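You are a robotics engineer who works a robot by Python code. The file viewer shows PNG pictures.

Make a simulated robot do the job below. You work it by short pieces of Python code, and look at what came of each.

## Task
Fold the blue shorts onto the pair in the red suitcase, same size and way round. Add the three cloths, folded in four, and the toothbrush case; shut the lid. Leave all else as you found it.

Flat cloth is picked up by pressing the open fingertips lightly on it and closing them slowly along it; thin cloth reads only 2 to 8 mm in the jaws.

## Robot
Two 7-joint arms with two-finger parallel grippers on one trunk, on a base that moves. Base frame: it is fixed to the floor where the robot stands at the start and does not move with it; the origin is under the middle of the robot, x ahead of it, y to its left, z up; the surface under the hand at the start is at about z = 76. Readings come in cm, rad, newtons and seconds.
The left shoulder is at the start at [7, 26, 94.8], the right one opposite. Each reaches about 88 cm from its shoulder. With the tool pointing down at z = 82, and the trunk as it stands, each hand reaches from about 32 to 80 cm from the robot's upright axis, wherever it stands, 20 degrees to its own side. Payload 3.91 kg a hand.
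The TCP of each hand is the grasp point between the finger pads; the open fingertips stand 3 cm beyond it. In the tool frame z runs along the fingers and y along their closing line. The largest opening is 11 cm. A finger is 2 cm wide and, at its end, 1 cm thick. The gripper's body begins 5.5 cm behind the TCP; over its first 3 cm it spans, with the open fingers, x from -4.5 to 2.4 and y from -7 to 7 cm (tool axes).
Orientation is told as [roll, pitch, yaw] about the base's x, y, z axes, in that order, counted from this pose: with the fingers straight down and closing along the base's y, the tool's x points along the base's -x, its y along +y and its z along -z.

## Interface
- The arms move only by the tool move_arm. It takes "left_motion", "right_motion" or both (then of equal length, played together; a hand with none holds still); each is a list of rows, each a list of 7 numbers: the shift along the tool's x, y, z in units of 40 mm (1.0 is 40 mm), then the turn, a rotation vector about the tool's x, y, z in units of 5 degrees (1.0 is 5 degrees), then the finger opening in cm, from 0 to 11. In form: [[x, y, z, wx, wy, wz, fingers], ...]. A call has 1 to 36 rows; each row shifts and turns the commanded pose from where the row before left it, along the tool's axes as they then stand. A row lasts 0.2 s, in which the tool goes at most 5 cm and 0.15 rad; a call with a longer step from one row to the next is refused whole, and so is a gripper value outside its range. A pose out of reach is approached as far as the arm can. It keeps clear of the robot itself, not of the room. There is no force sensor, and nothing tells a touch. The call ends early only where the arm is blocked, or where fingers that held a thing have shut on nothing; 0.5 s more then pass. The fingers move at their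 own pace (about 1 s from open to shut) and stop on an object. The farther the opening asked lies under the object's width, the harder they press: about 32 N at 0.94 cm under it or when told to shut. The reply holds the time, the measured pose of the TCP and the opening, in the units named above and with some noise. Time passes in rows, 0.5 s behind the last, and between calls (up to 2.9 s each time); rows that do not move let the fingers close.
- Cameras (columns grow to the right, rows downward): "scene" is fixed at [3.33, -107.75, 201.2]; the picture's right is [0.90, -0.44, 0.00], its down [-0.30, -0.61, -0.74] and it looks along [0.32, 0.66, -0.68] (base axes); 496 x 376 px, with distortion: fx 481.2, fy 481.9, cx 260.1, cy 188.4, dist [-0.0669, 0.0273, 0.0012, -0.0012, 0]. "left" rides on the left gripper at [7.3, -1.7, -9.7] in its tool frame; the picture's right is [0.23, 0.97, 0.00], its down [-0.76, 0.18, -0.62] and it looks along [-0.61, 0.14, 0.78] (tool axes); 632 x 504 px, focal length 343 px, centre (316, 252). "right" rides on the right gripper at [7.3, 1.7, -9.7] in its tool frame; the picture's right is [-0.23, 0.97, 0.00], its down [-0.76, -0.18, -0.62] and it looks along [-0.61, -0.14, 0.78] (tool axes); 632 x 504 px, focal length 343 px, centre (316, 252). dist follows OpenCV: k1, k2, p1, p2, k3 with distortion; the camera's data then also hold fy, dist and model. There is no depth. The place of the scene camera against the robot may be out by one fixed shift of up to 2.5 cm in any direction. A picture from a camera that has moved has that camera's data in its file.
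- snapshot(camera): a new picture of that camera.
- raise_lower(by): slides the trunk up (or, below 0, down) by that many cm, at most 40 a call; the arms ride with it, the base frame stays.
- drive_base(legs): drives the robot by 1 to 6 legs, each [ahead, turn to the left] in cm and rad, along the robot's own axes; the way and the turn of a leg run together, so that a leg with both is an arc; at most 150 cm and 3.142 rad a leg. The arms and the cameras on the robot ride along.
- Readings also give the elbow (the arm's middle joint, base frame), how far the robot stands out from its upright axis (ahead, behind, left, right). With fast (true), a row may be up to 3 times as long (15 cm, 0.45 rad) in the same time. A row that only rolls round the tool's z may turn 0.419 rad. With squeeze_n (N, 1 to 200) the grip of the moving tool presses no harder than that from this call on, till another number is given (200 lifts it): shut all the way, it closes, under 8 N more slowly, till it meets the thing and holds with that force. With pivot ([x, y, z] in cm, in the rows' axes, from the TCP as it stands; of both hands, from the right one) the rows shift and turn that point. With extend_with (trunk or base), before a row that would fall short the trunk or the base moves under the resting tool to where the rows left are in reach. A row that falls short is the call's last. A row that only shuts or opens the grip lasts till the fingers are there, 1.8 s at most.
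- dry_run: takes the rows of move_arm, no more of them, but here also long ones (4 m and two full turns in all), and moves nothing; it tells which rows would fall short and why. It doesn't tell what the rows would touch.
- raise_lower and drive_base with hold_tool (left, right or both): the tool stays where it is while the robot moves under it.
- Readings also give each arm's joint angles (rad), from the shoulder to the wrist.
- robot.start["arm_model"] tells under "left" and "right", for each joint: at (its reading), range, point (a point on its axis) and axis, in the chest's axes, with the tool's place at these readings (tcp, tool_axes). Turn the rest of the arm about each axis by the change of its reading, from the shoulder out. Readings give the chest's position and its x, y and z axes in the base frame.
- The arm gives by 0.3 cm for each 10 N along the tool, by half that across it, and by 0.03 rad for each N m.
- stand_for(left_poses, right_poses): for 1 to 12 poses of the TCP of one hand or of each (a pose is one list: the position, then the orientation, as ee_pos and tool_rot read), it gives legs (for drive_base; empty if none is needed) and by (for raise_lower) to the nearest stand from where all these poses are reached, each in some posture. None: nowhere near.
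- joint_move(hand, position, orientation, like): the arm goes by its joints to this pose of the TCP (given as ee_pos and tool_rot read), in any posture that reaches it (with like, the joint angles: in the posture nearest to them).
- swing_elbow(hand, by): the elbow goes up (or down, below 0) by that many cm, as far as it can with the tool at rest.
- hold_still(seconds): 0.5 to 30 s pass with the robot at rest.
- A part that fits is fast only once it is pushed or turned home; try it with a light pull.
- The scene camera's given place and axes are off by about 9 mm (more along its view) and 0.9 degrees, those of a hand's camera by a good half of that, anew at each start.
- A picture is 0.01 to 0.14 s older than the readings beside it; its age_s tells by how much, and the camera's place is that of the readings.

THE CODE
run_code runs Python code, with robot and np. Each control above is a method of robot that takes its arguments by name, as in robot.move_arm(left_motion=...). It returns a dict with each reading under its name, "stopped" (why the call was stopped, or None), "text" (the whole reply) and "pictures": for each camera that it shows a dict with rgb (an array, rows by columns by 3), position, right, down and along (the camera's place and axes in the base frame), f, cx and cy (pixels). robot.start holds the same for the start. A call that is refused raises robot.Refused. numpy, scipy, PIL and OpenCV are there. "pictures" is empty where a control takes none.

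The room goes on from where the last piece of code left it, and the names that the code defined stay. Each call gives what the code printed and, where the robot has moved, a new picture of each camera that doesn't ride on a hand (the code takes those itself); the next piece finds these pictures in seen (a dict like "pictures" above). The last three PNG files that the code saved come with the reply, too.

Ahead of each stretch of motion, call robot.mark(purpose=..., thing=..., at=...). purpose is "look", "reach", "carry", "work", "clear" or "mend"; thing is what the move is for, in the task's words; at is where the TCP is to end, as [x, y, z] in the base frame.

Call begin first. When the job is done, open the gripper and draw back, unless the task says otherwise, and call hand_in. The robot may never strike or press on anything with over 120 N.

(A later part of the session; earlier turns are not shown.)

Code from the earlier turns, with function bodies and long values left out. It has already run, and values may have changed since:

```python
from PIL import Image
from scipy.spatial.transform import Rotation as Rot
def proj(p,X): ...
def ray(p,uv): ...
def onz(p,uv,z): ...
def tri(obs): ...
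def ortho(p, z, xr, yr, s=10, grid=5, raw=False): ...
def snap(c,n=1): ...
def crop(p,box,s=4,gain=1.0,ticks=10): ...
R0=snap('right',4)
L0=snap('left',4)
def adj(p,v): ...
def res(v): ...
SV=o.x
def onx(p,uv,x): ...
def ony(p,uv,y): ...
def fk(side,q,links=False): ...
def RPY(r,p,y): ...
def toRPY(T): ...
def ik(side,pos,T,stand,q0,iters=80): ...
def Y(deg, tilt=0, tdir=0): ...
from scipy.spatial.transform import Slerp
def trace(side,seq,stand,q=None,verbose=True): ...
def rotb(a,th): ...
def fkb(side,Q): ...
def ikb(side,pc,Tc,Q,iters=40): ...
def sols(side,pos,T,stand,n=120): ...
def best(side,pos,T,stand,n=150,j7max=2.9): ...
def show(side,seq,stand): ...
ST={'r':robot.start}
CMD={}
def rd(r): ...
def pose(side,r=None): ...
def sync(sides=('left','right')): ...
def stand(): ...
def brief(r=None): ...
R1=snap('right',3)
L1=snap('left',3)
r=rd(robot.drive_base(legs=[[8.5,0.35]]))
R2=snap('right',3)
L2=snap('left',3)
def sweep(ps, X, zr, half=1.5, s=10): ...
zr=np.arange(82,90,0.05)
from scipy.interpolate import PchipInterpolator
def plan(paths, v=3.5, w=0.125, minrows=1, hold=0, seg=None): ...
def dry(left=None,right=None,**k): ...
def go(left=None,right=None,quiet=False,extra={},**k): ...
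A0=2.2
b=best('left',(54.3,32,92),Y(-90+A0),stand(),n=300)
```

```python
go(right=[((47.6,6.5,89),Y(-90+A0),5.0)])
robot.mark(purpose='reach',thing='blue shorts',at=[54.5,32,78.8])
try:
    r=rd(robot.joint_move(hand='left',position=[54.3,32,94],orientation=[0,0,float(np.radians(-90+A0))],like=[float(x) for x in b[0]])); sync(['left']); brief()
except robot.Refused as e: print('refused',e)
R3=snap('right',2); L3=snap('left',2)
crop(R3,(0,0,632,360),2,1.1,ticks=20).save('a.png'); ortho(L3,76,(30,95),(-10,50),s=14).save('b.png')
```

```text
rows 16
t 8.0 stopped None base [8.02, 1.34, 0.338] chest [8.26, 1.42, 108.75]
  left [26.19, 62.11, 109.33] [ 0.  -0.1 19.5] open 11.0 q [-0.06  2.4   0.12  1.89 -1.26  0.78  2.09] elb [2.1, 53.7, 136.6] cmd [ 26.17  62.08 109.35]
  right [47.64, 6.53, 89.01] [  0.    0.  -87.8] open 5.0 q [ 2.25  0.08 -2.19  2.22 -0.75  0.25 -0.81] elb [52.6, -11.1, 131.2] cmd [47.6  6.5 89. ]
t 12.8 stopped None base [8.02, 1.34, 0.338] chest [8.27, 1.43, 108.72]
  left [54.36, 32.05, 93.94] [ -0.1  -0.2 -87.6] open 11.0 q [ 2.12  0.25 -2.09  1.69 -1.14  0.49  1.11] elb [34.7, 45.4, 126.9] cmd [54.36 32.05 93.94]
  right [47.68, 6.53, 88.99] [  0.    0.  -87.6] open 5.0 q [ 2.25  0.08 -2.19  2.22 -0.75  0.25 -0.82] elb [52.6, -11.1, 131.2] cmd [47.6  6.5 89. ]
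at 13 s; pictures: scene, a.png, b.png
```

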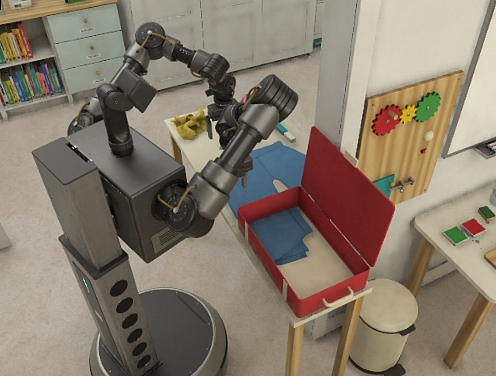

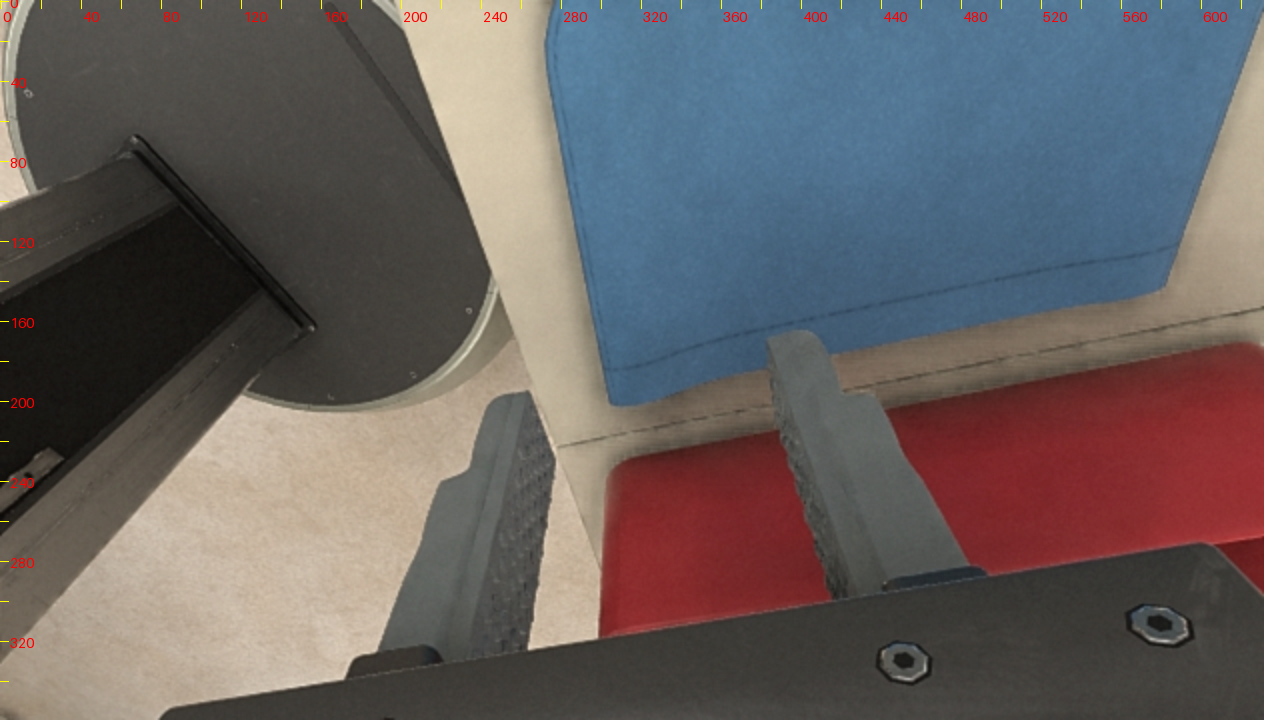

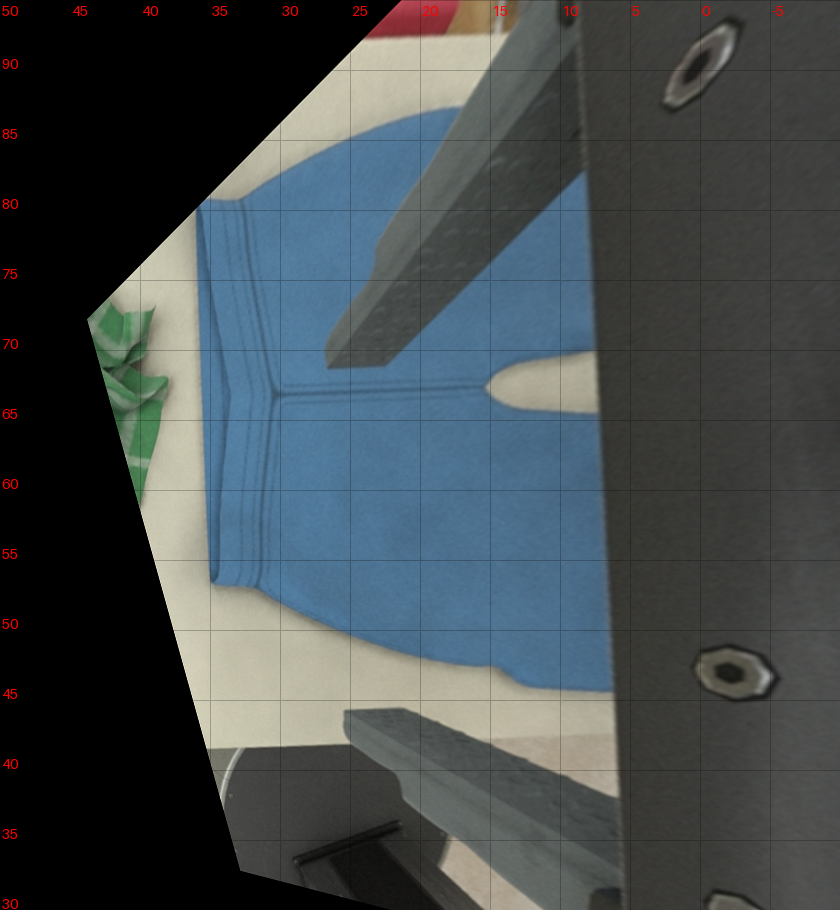

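```python
CMD['left']=(np.array([54.3,32,94.]),Y(-90+A0),11.0)
go(left=[((54.6,32.3,82),None,5.0),((54.6,32.3,78.7),None,5.0)],right=[((47.6,6.5,82),None,5.0),((47.6,6.5,78.7),None,5.0)],v=[3,1.2],hold=1)
def both(name='a.png',box=(100,60,560,360),s=2,n=1):
    l=snap('left',n); r=snap('right',n)
    a=crop(l,box,s,1.1,ticks=20); b=crop(r,box,s,1.1,ticks=20)
    im=Image.new('RGB',(a.width*2+6,a.height)); im.paste(a,(0,0)); im.paste(b,(a.width+6,0)); im.save(name); return l,r
l,r=both()
```

```text
rows 9
t 14.7 stopped None base [8.02, 1.34, 0.338] chest [8.02, 1.34, 108.85]
  left [54.59, 32.32, 79.28] [  0.7   0.3 -87.5] open 5.0 q [ 1.84  0.22 -2.18  1.66 -1.    0.21  1.12] elb [38.7, 45.9, 117.2] cmd [54.6 32.3 78.7]
  right [47.61, 6.55, 79.18] [  0.7   0.1 -87.7] open 5.03 q [ 1.96  0.04 -2.23  2.16 -0.84 -0.   -0.86] elb [57.0, -8.1, 121.4] cmd [47.6  6.5 78.7]
at 15 s; pictures: scene, a.png
```

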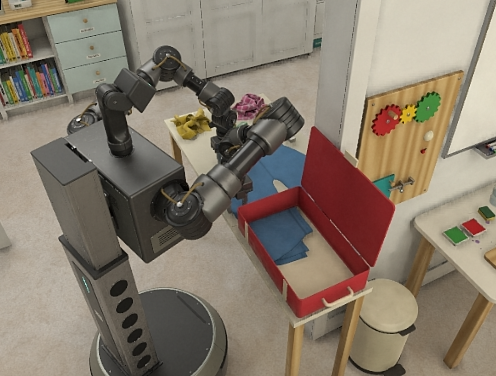

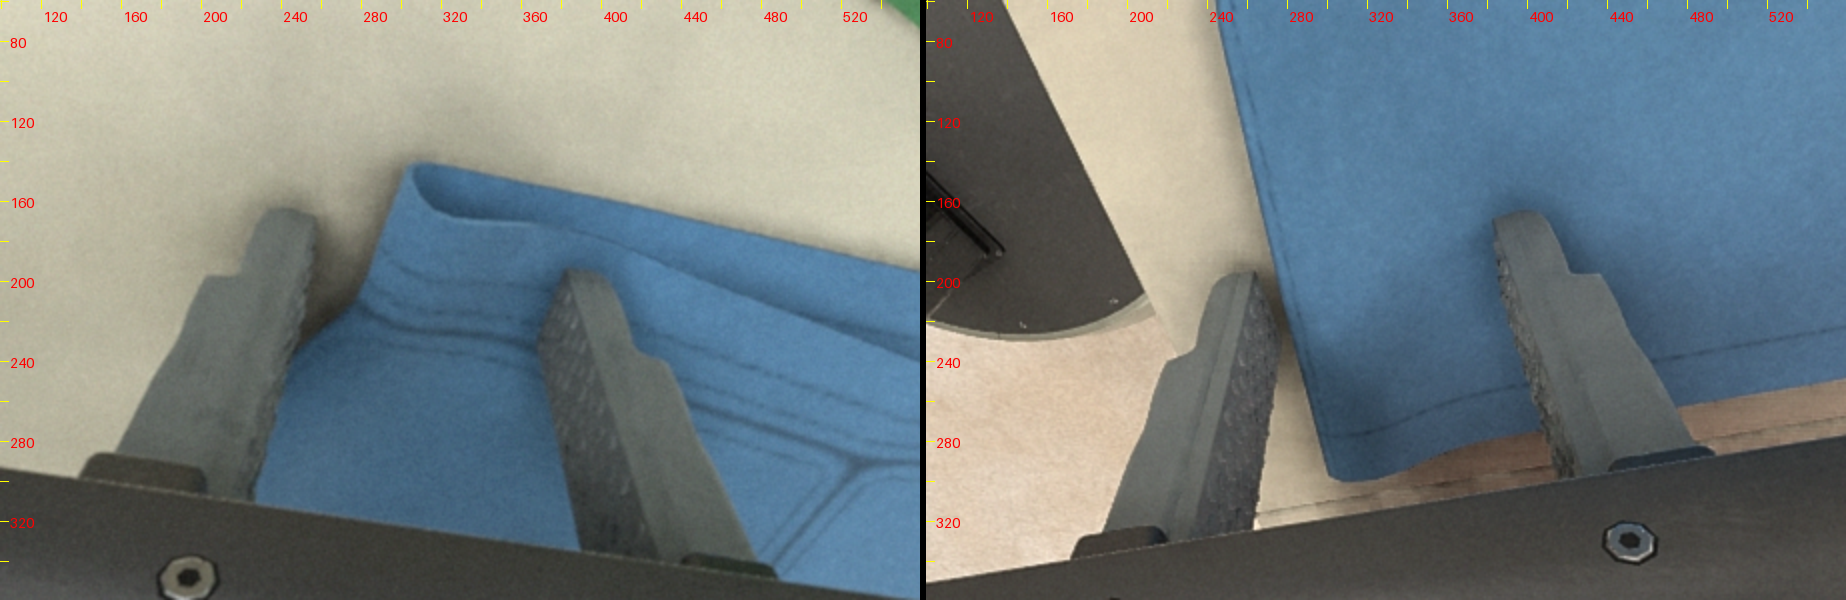

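```python
go(left=[((54.6,32.3,78.9),None,0)],right=[((47.6,6.5,78.9),None,0)],seg=[8],hold=2)
l,r=both()
```

```text
rows 11
t 17.8 stopped None base [8.02, 1.34, 0.338] chest [8.14, 1.35, 108.79]
  left [54.67, 32.22, 79.33] [  0.3   0.1 -87.8] open 0.8 q [ 1.84  0.22 -2.18  1.65 -1.    0.22  1.11] elb [38.7, 45.9, 117.2] cmd [54.6 32.3 78.9]
  right [47.64, 6.63, 79.24] [  0.6   0.1 -87.8] open 0.35 q [ 1.96  0.04 -2.23  2.16 -0.84  0.   -0.85] elb [57.0, -8.1, 121.5] cmd [47.6  6.5 78.9]
at 18 s; pictures: scene, a.png
```

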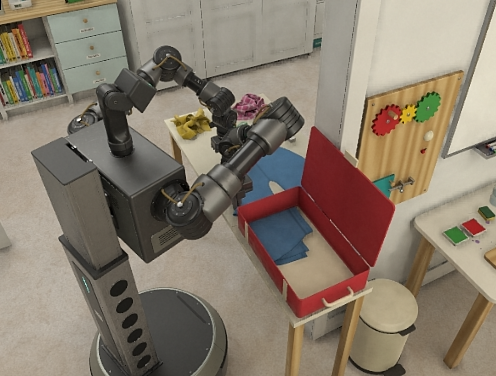

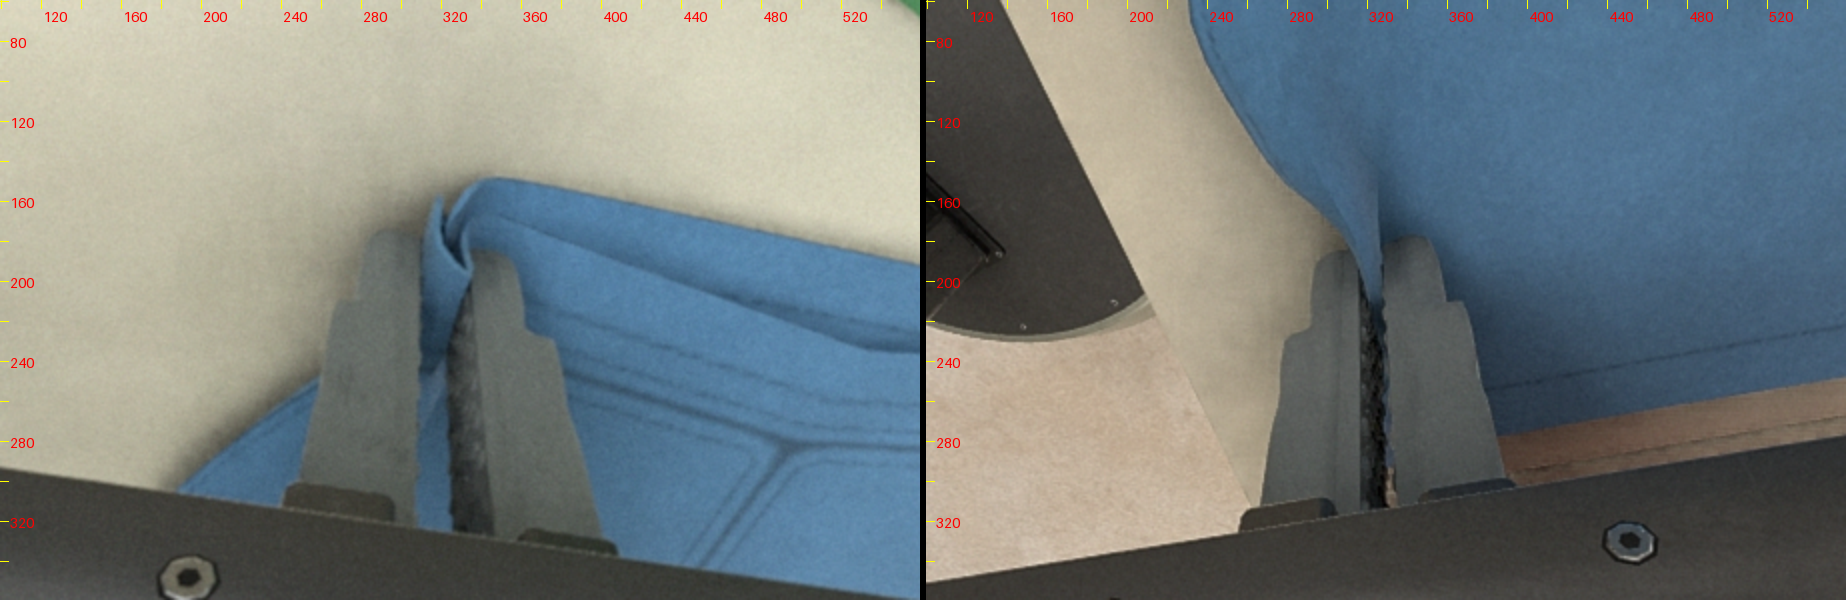

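```python
robot.mark(purpose='work',thing='blue shorts',at=[39.5,9,99])
Lp=[((53.2,32.3,84),None,None),((49,32.8,89),None,None),((43,34.5,92.5),None,None)]
Rp=[((46.4,6.7,85.5),None,None),((43.5,7.3,93),None,None),((39.5,9,98.5),None,None)]
d=dry(Lp,Rp,v=2)
if 'every row' in d['text']:
    go(Lp,Rp,v=2)
    l,r=both(box=(0,0,632,380),s=1); Sx=adj(snap('scene',3),SV)
    ortho(l,76.3,(30,85),(-10,50),s=14).save('b.png'); crop(Sx,(150,80,330,240),6).save('c.png')
```

```text
rows 12 every row is in reach
rows 12
t 20.7 stopped None base [8.02, 1.34, 0.338] chest [8.26, 1.42, 108.7]
  left [43.04, 34.51, 92.45] [  0.    0.1 -87.7] open 0.78 q [ 2.17  0.48 -2.06  2.17 -1.12  0.34  1.34] elb [29.0, 52.2, 127.3] cmd [43.  34.5 92.5]
  right [39.56, 9.02, 98.46] [  0.3  -0.1 -87.8] open 0.35 q [ 2.42  0.06 -1.85  2.28 -0.83  0.5  -0.55] elb [47.5, -11.4, 136.6] cmd [39.5  9.  98.5]
at 21 s; pictures: scene, a.png, b.png, c.png
```

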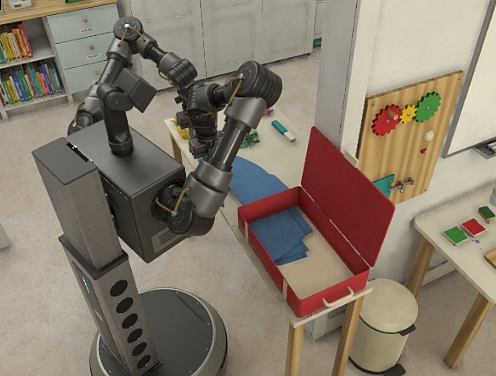

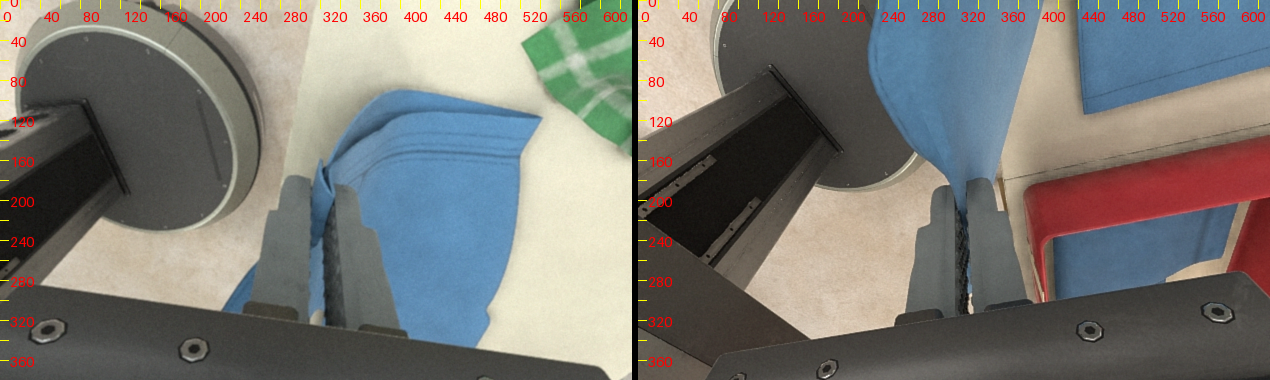

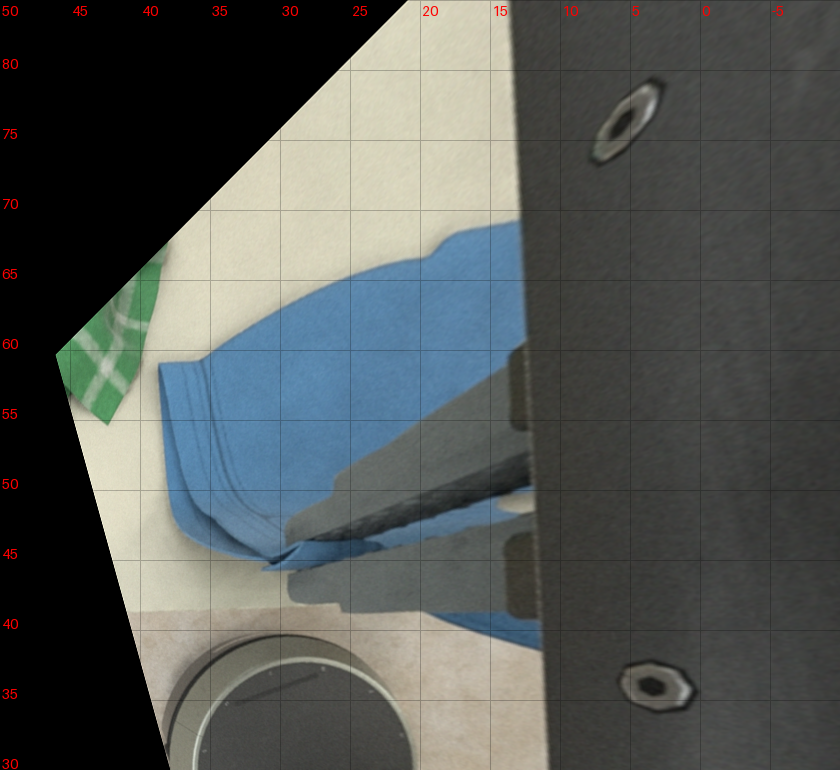

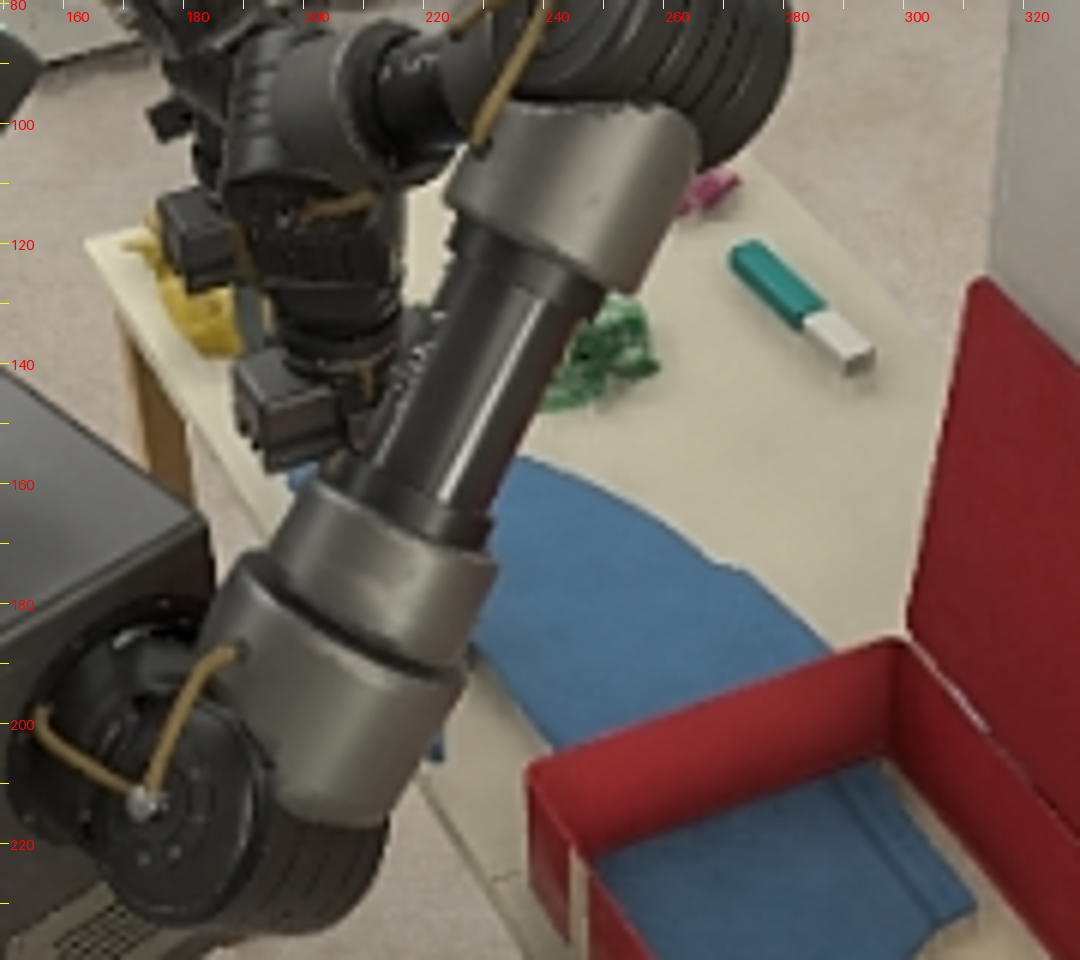

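```python
print('far inner hem',onz(r,(447,114),76.2))
def obst_dist(P_):
    # distance of points to the open lid and the wall end
    P_=np.atleast_2d(P_); c,s_=np.cos(np.radians(A0)),np.sin(np.radians(A0))
    u=(P_[:,0]-69.2)*c+(P_[:,1])*s_; v=-(P_[:,0]-69.2)*s_+P_[:,1]*c; z=P_[:,2]
    ul=u-(np.clip(z,86,111)-86)*0.085
    dl=np.sqrt(np.maximum(np.abs(ul)-0.5,0)**2+np.maximum(np.maximum(v-0.3,-41.5-v),0)**2+np.maximum(np.maximum(z-111,85-z),0)**2)
    dw=np.sqrt(np.maximum(2.0-u,0)**2+np.maximum(np.maximum(v-1.5,-14-v),0)**2)
    return np.minimum(dl,dw)
def clear(side,seq,st=None,q=None):
    st=st or stand(); q=np.array(ST['r'][side+'_joint angles'] if q is None else q)
    for pos,T in seq:
        q,e,pts=ik(side,pos,T,st,q,60)
        segs=[np.linspace(pts[2],pts[3],8),np.linspace(pts[3],pts[4],8),np.linspace(pts[4],pts[6],5)]
        print(side[0],np.round(pos,1),'err %.1f'%e,q.round(2),'elb',pts[3].round(0),'clear',[round(float(obst_dist(s).min()),1) for s in segs])
clear('right',[((48,9.5,96),Y(-85)),((57,10,88),Y(-85,8,190)),((65.8,10.3,80.5),Y(-85,0,190)),((65.8,10.3,80.5),Y(-85,12,200)),((66.2,10.3,80.5),Y(-85,20,200))])
crop(r,(150,0,632,330),3,1.2,ticks=20).save('a.png'); crop(l,(150,0,632,360),3,1.1,ticks=20).save('b.png')
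```

```text
far inner hem [50.95  4.82 76.2 ]
r [48.   9.5 96. ] err 0.0 [ 2.28  0.12 -1.97  2.1  -0.96  0.46 -0.91] elb [ 52. -13. 133.] clear [19.7, 19.7, 24.5]
r [57 10 88] err 0.0 [ 2.03  0.14 -2.11  1.74 -1.    0.51 -1.3 ] elb [ 57. -12. 124.] clear [14.6, 14.1, 15.0]
r [65.8 10.3 80.5] err 0.0 [ 1.85  0.12 -2.19  1.47 -1.01  0.33 -1.53] elb [ 59. -10. 117.] clear [12.6, 9.4, 10.2]
r [65.8 10.3 80.5] err 0.0 [ 1.8   0.04 -2.21  1.22 -1.13  0.62 -1.72] elb [ 58.  -8. 116.] clear [13.1, 8.5, 10.1]
r [66.2 10.3 80.5] err 0.0 [ 1.77 -0.07 -2.35  0.98 -1.19  0.89 -1.89] elb [ 57.  -4. 114.] clear [14.3, 9.2, 10.3]
at 21 s; pictures: a.png, b.png
```

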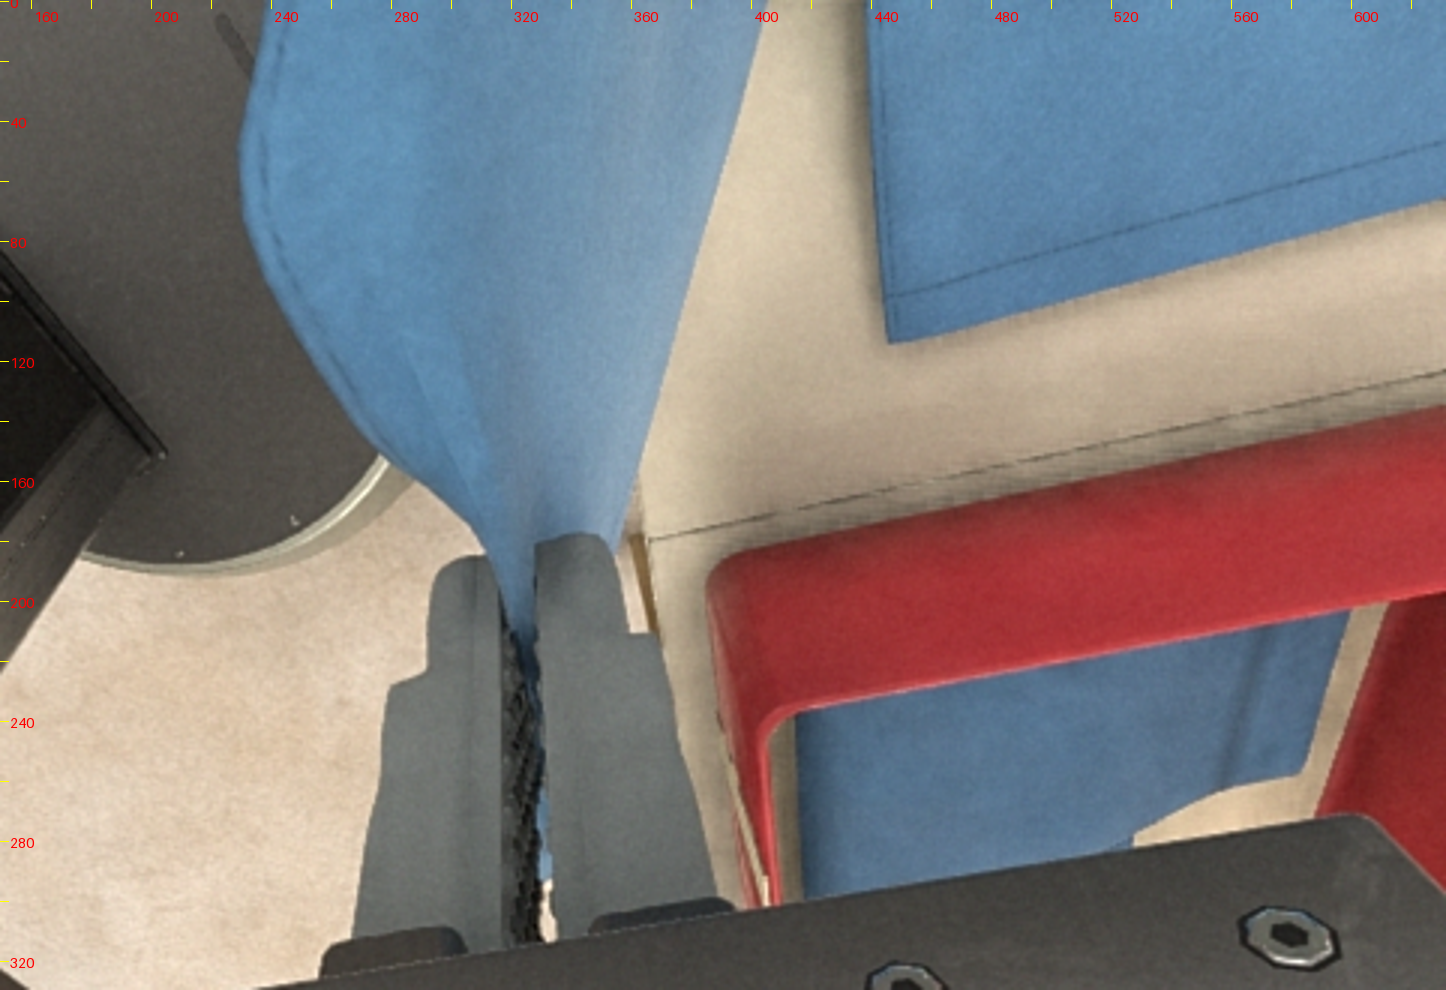

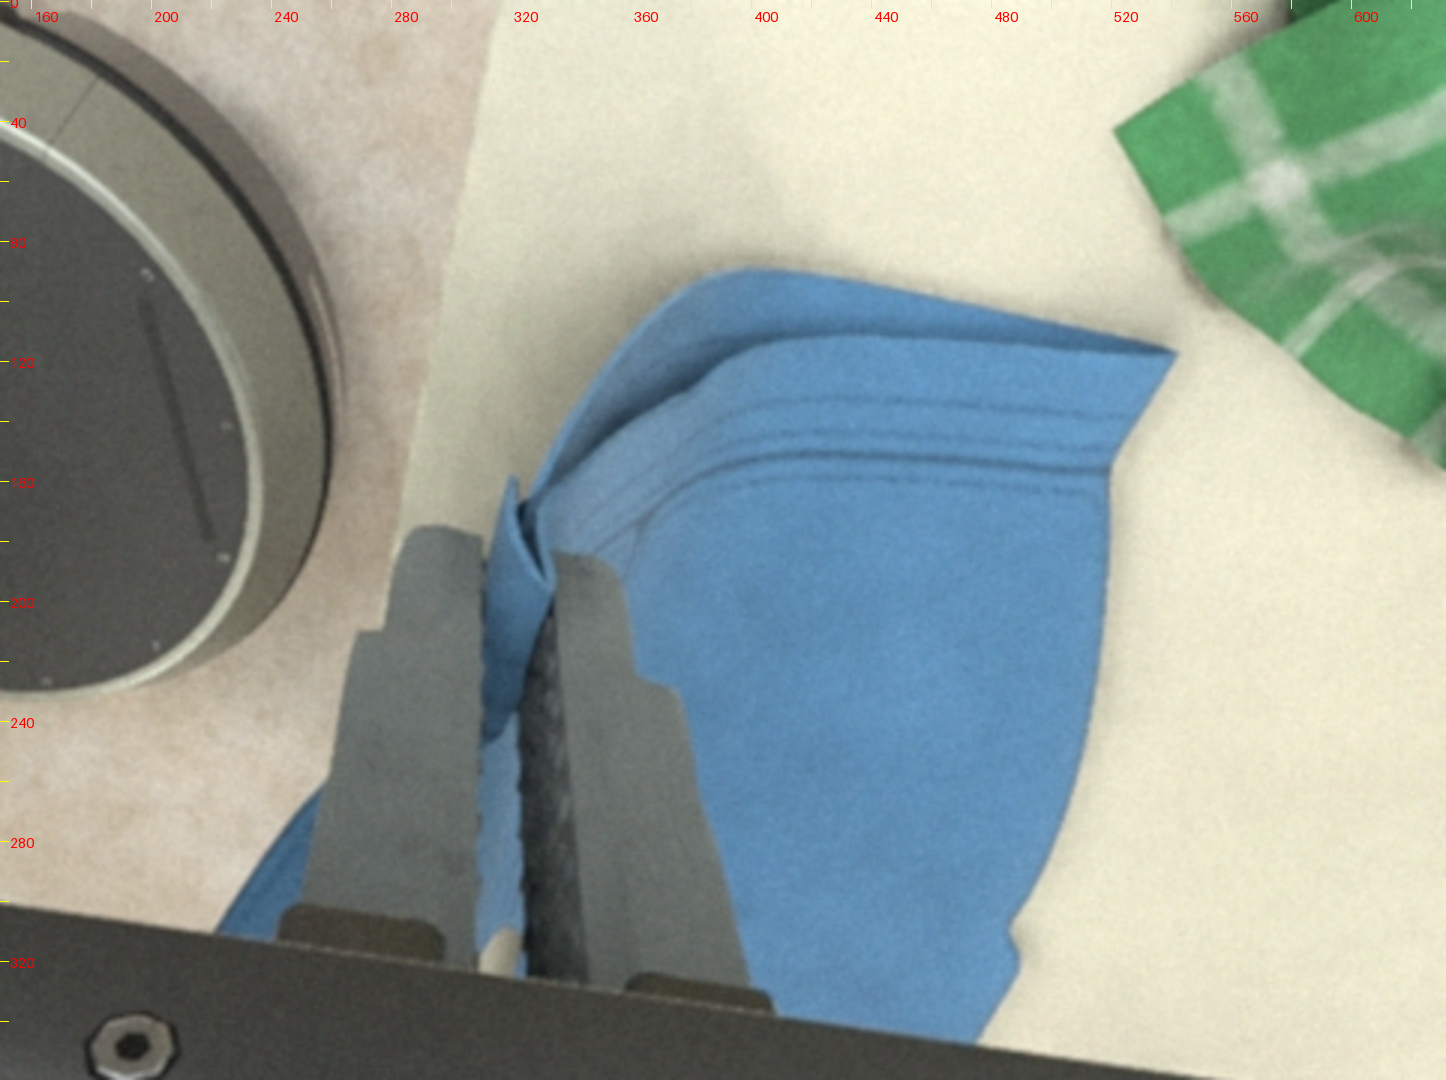

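```python
def tip(p,T,o=None): return (np.array(p,float)-3*T[:,2],T,o)
def foldpath(tl,tr):
    Lp=[tip((46,34.6,87),Y(-86.5,tl*.3,185)),tip((50.8,35,83.2),Y(-85.5,tl*.7,185)),tip((55.2,35.3,78.2),Y(-85,tl,185))]
    Rp=[tip((48,9.3,93),Y(-86.5,tr*.3,192)),tip((57,9.9,85.8),Y(-85.5,tr*.7,192)),tip((65.4,10.5,78.2),Y(-85,tr,192))]
    return Lp,Rp
for tl,tr in [(38,32),(32,27),(27,22),(22,18)]:
    Lp,Rp=foldpath(tl,tr); d=dry(Lp,Rp,v=2)
    if 'every row' in d['text']: break
print(tl,tr); clear('right',[(p,T) for p,T,o in Rp])
```

```text
rows 18 left hand would fall short: row 15, 16, 17, 18 (row 15: joint 3, 5 at its end (1 is at the shoulder); short by 1.1 cm and 0.035 rad; the last pose is in reach with the trunk moved by 10.0 cm; with extend_with the robot looks for a place from which the rows are in reach)
right hand would fall short: row 17, 18 (row 17: joint 3 at its end (1 is at the shoulder); short by 1.6 cm and 0.017 rad; the last pose is in reach with the trunk moved by -5.0 cm; with extend_with the robot looks for a place from which the rows are in reach)
rows 18 left hand would fall short: row 16, 17, 18 (row 16: joint 3, 5 at its end (1 is at the shoulder); short by 0.3 cm and 0.0 rad; the last pose is in reach with the trunk moved by 10.0 cm; with extend_with the robot looks for a place from which the rows are in reach)
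rows 18 every row is in reach
27 22
r [48.3  9.4 96. ] err 0.0 [ 2.25  0.15 -1.99  2.03 -0.94  0.58 -0.96] elb [ 53. -13. 132.] clear [18.8, 18.8, 22.8]
r [57.8 10.1 88.7] err 0.0 [ 2.02  0.11 -2.16  1.61 -1.01  0.7  -1.39] elb [ 57. -11. 124.] clear [14.7, 12.6, 13.5]
r [66.5 10.7 81. ] err 0.0 [ 1.79 -0.08 -2.45  0.99 -1.04  1.01 -1.81] elb [ 57.  -4. 115.] clear [14.4, 8.7, 10.2]
at 21 s; pictures: scene
```

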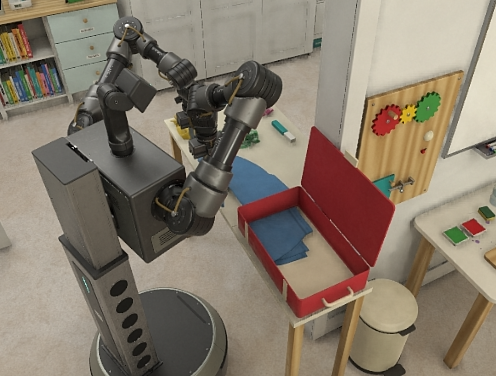

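```python
robot.mark(purpose='work',thing='blue shorts',at=[66.5,10.7,81])
Lp,Rp=foldpath(26,22)
go(Lp,Rp,v=2)
l,r=both(box=(100,0,632,380),s=2); Sx=adj(snap('scene',3),SV)
ortho(l,76.8,(35,80),(-5,45),s=16).save('b.png')
```

```text
rows 18
t 25.0 stopped None base [8.02, 1.34, 0.338] chest [8.27, 1.44, 108.78]
  left [56.56, 35.4, 80.81] [-25.9  -0.1 -85. ] open 0.78 q [ 1.78 -0.11 -2.57  0.95 -1.22  1.06  0.64] elb [43.1, 35.1, 114.1] cmd [56.51 35.41 80.9 ]
  right [66.55, 10.76, 81.04] [-21.6  -2.5 -84.6] open 0.33 q [ 1.79 -0.07 -2.43  0.99 -1.06  1.   -1.83] elb [57.1, -4.0, 114.7] cmd [66.5  10.73 80.98]
at 25 s; pictures: scene, b.png
```

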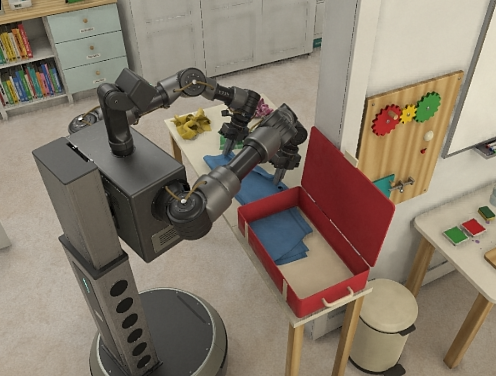

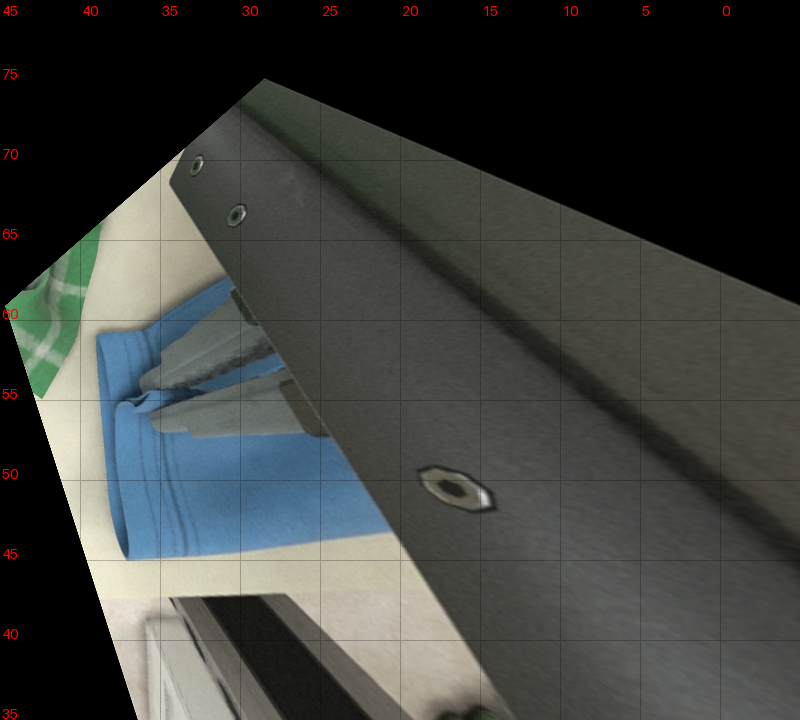

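```python
crop(l,(100,0,560,360),3,1.1,ticks=20).save('a.png'); crop(r,(100,0,560,360),3,1.2,ticks=20).save('b.png'); crop(Sx,(190,120,310,230),8,1.2).save('c.png')
```

```text
at 25 s; pictures: a.png, b.png, c.png
```

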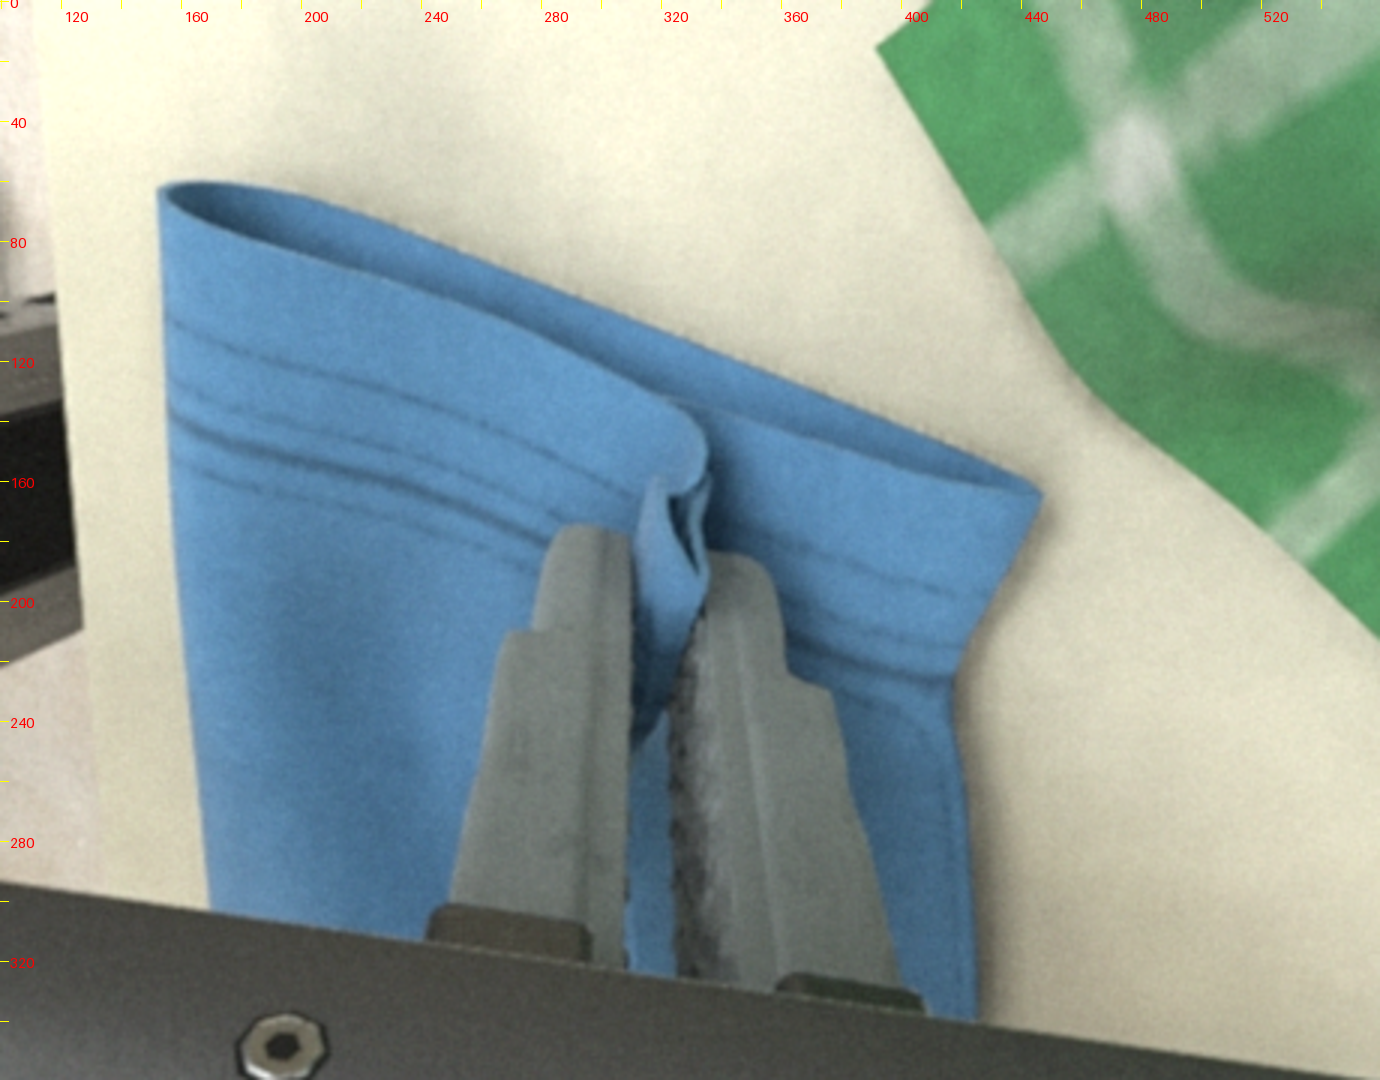

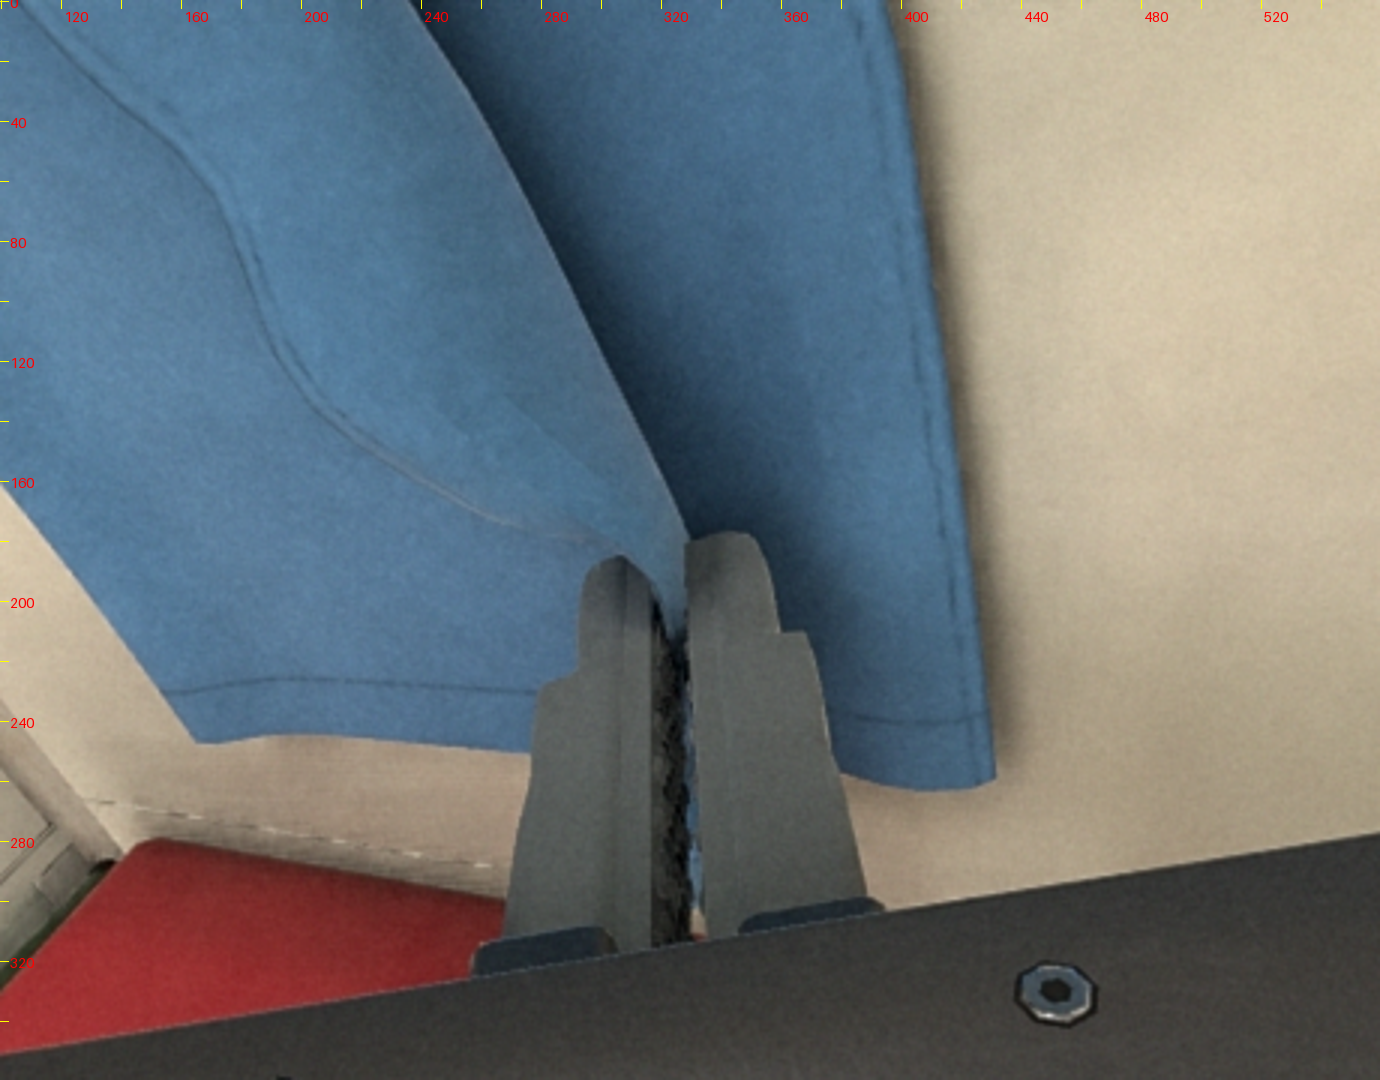

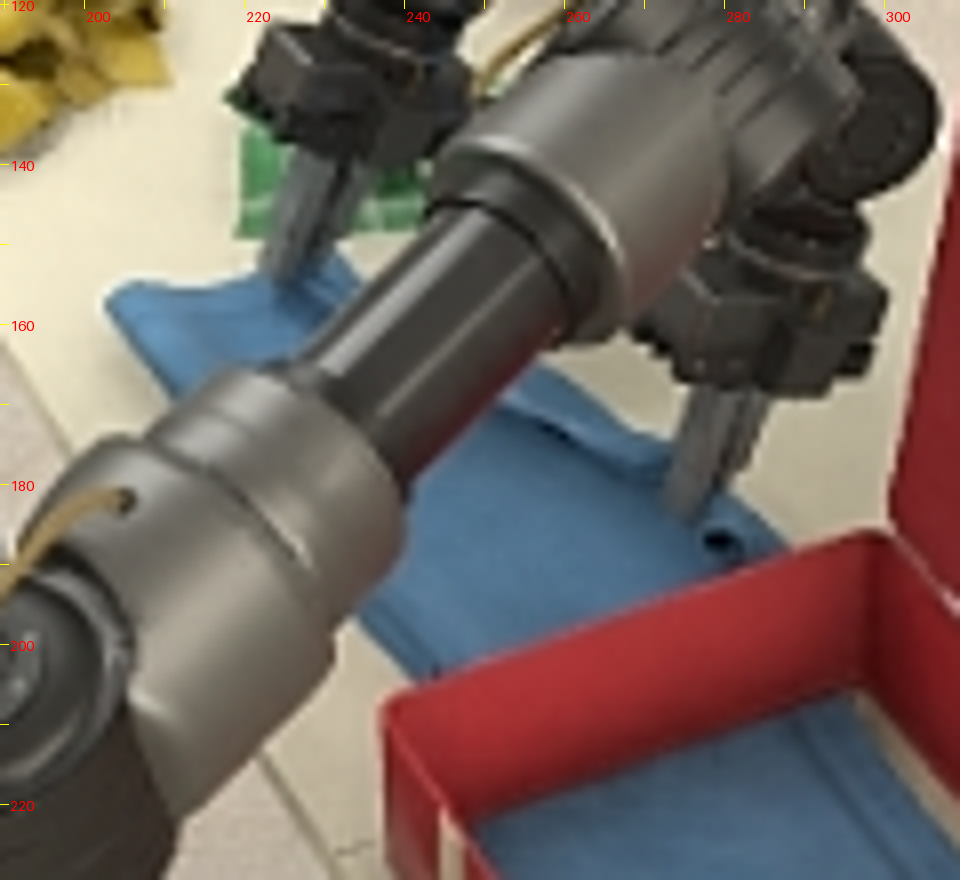

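```python
robot.mark(purpose='clear',thing='blue shorts',at=[68.5,10.7,81.3])
go([tip((57.4,35.4,78.3),Y(-85,19,185),4.5)],[tip((67.6,10.6,78.3),Y(-85,15,192),4.5)],seg=[4],hold=1)
l=snap('left');r=snap('right');Sx=adj(snap('scene',2),SV)
crop(l,(100,0,560,360),2,1.1,ticks=20).save('a.png'); crop(r,(100,0,560,360),2,1.2,ticks=20).save('b.png'); crop(Sx,(190,120,310,230),8,1.2).save('c.png')
```

```text
rows 6
t 26.2 stopped None base [8.02, 1.34, 0.338] chest [8.25, 1.41, 108.66]
  left [58.38, 35.45, 81.08] [-19.3   0.  -85.1] open 4.53 q [ 1.8  -0.05 -2.45  1.   -1.19  0.89  0.7 ] elb [42.6, 37.0, 115.0] cmd [58.37 35.49 81.14]
  right [68.41, 10.74, 81.2] [-14.8  -1.7 -84.9] open 4.47 q [ 1.79 -0.02 -2.33  1.02 -1.11  0.82 -1.83] elb [57.7, -5.4, 115.0] cmd [68.36 10.76 81.2 ]
at 26 s; pictures: scene, a.png, b.png, c.png
```

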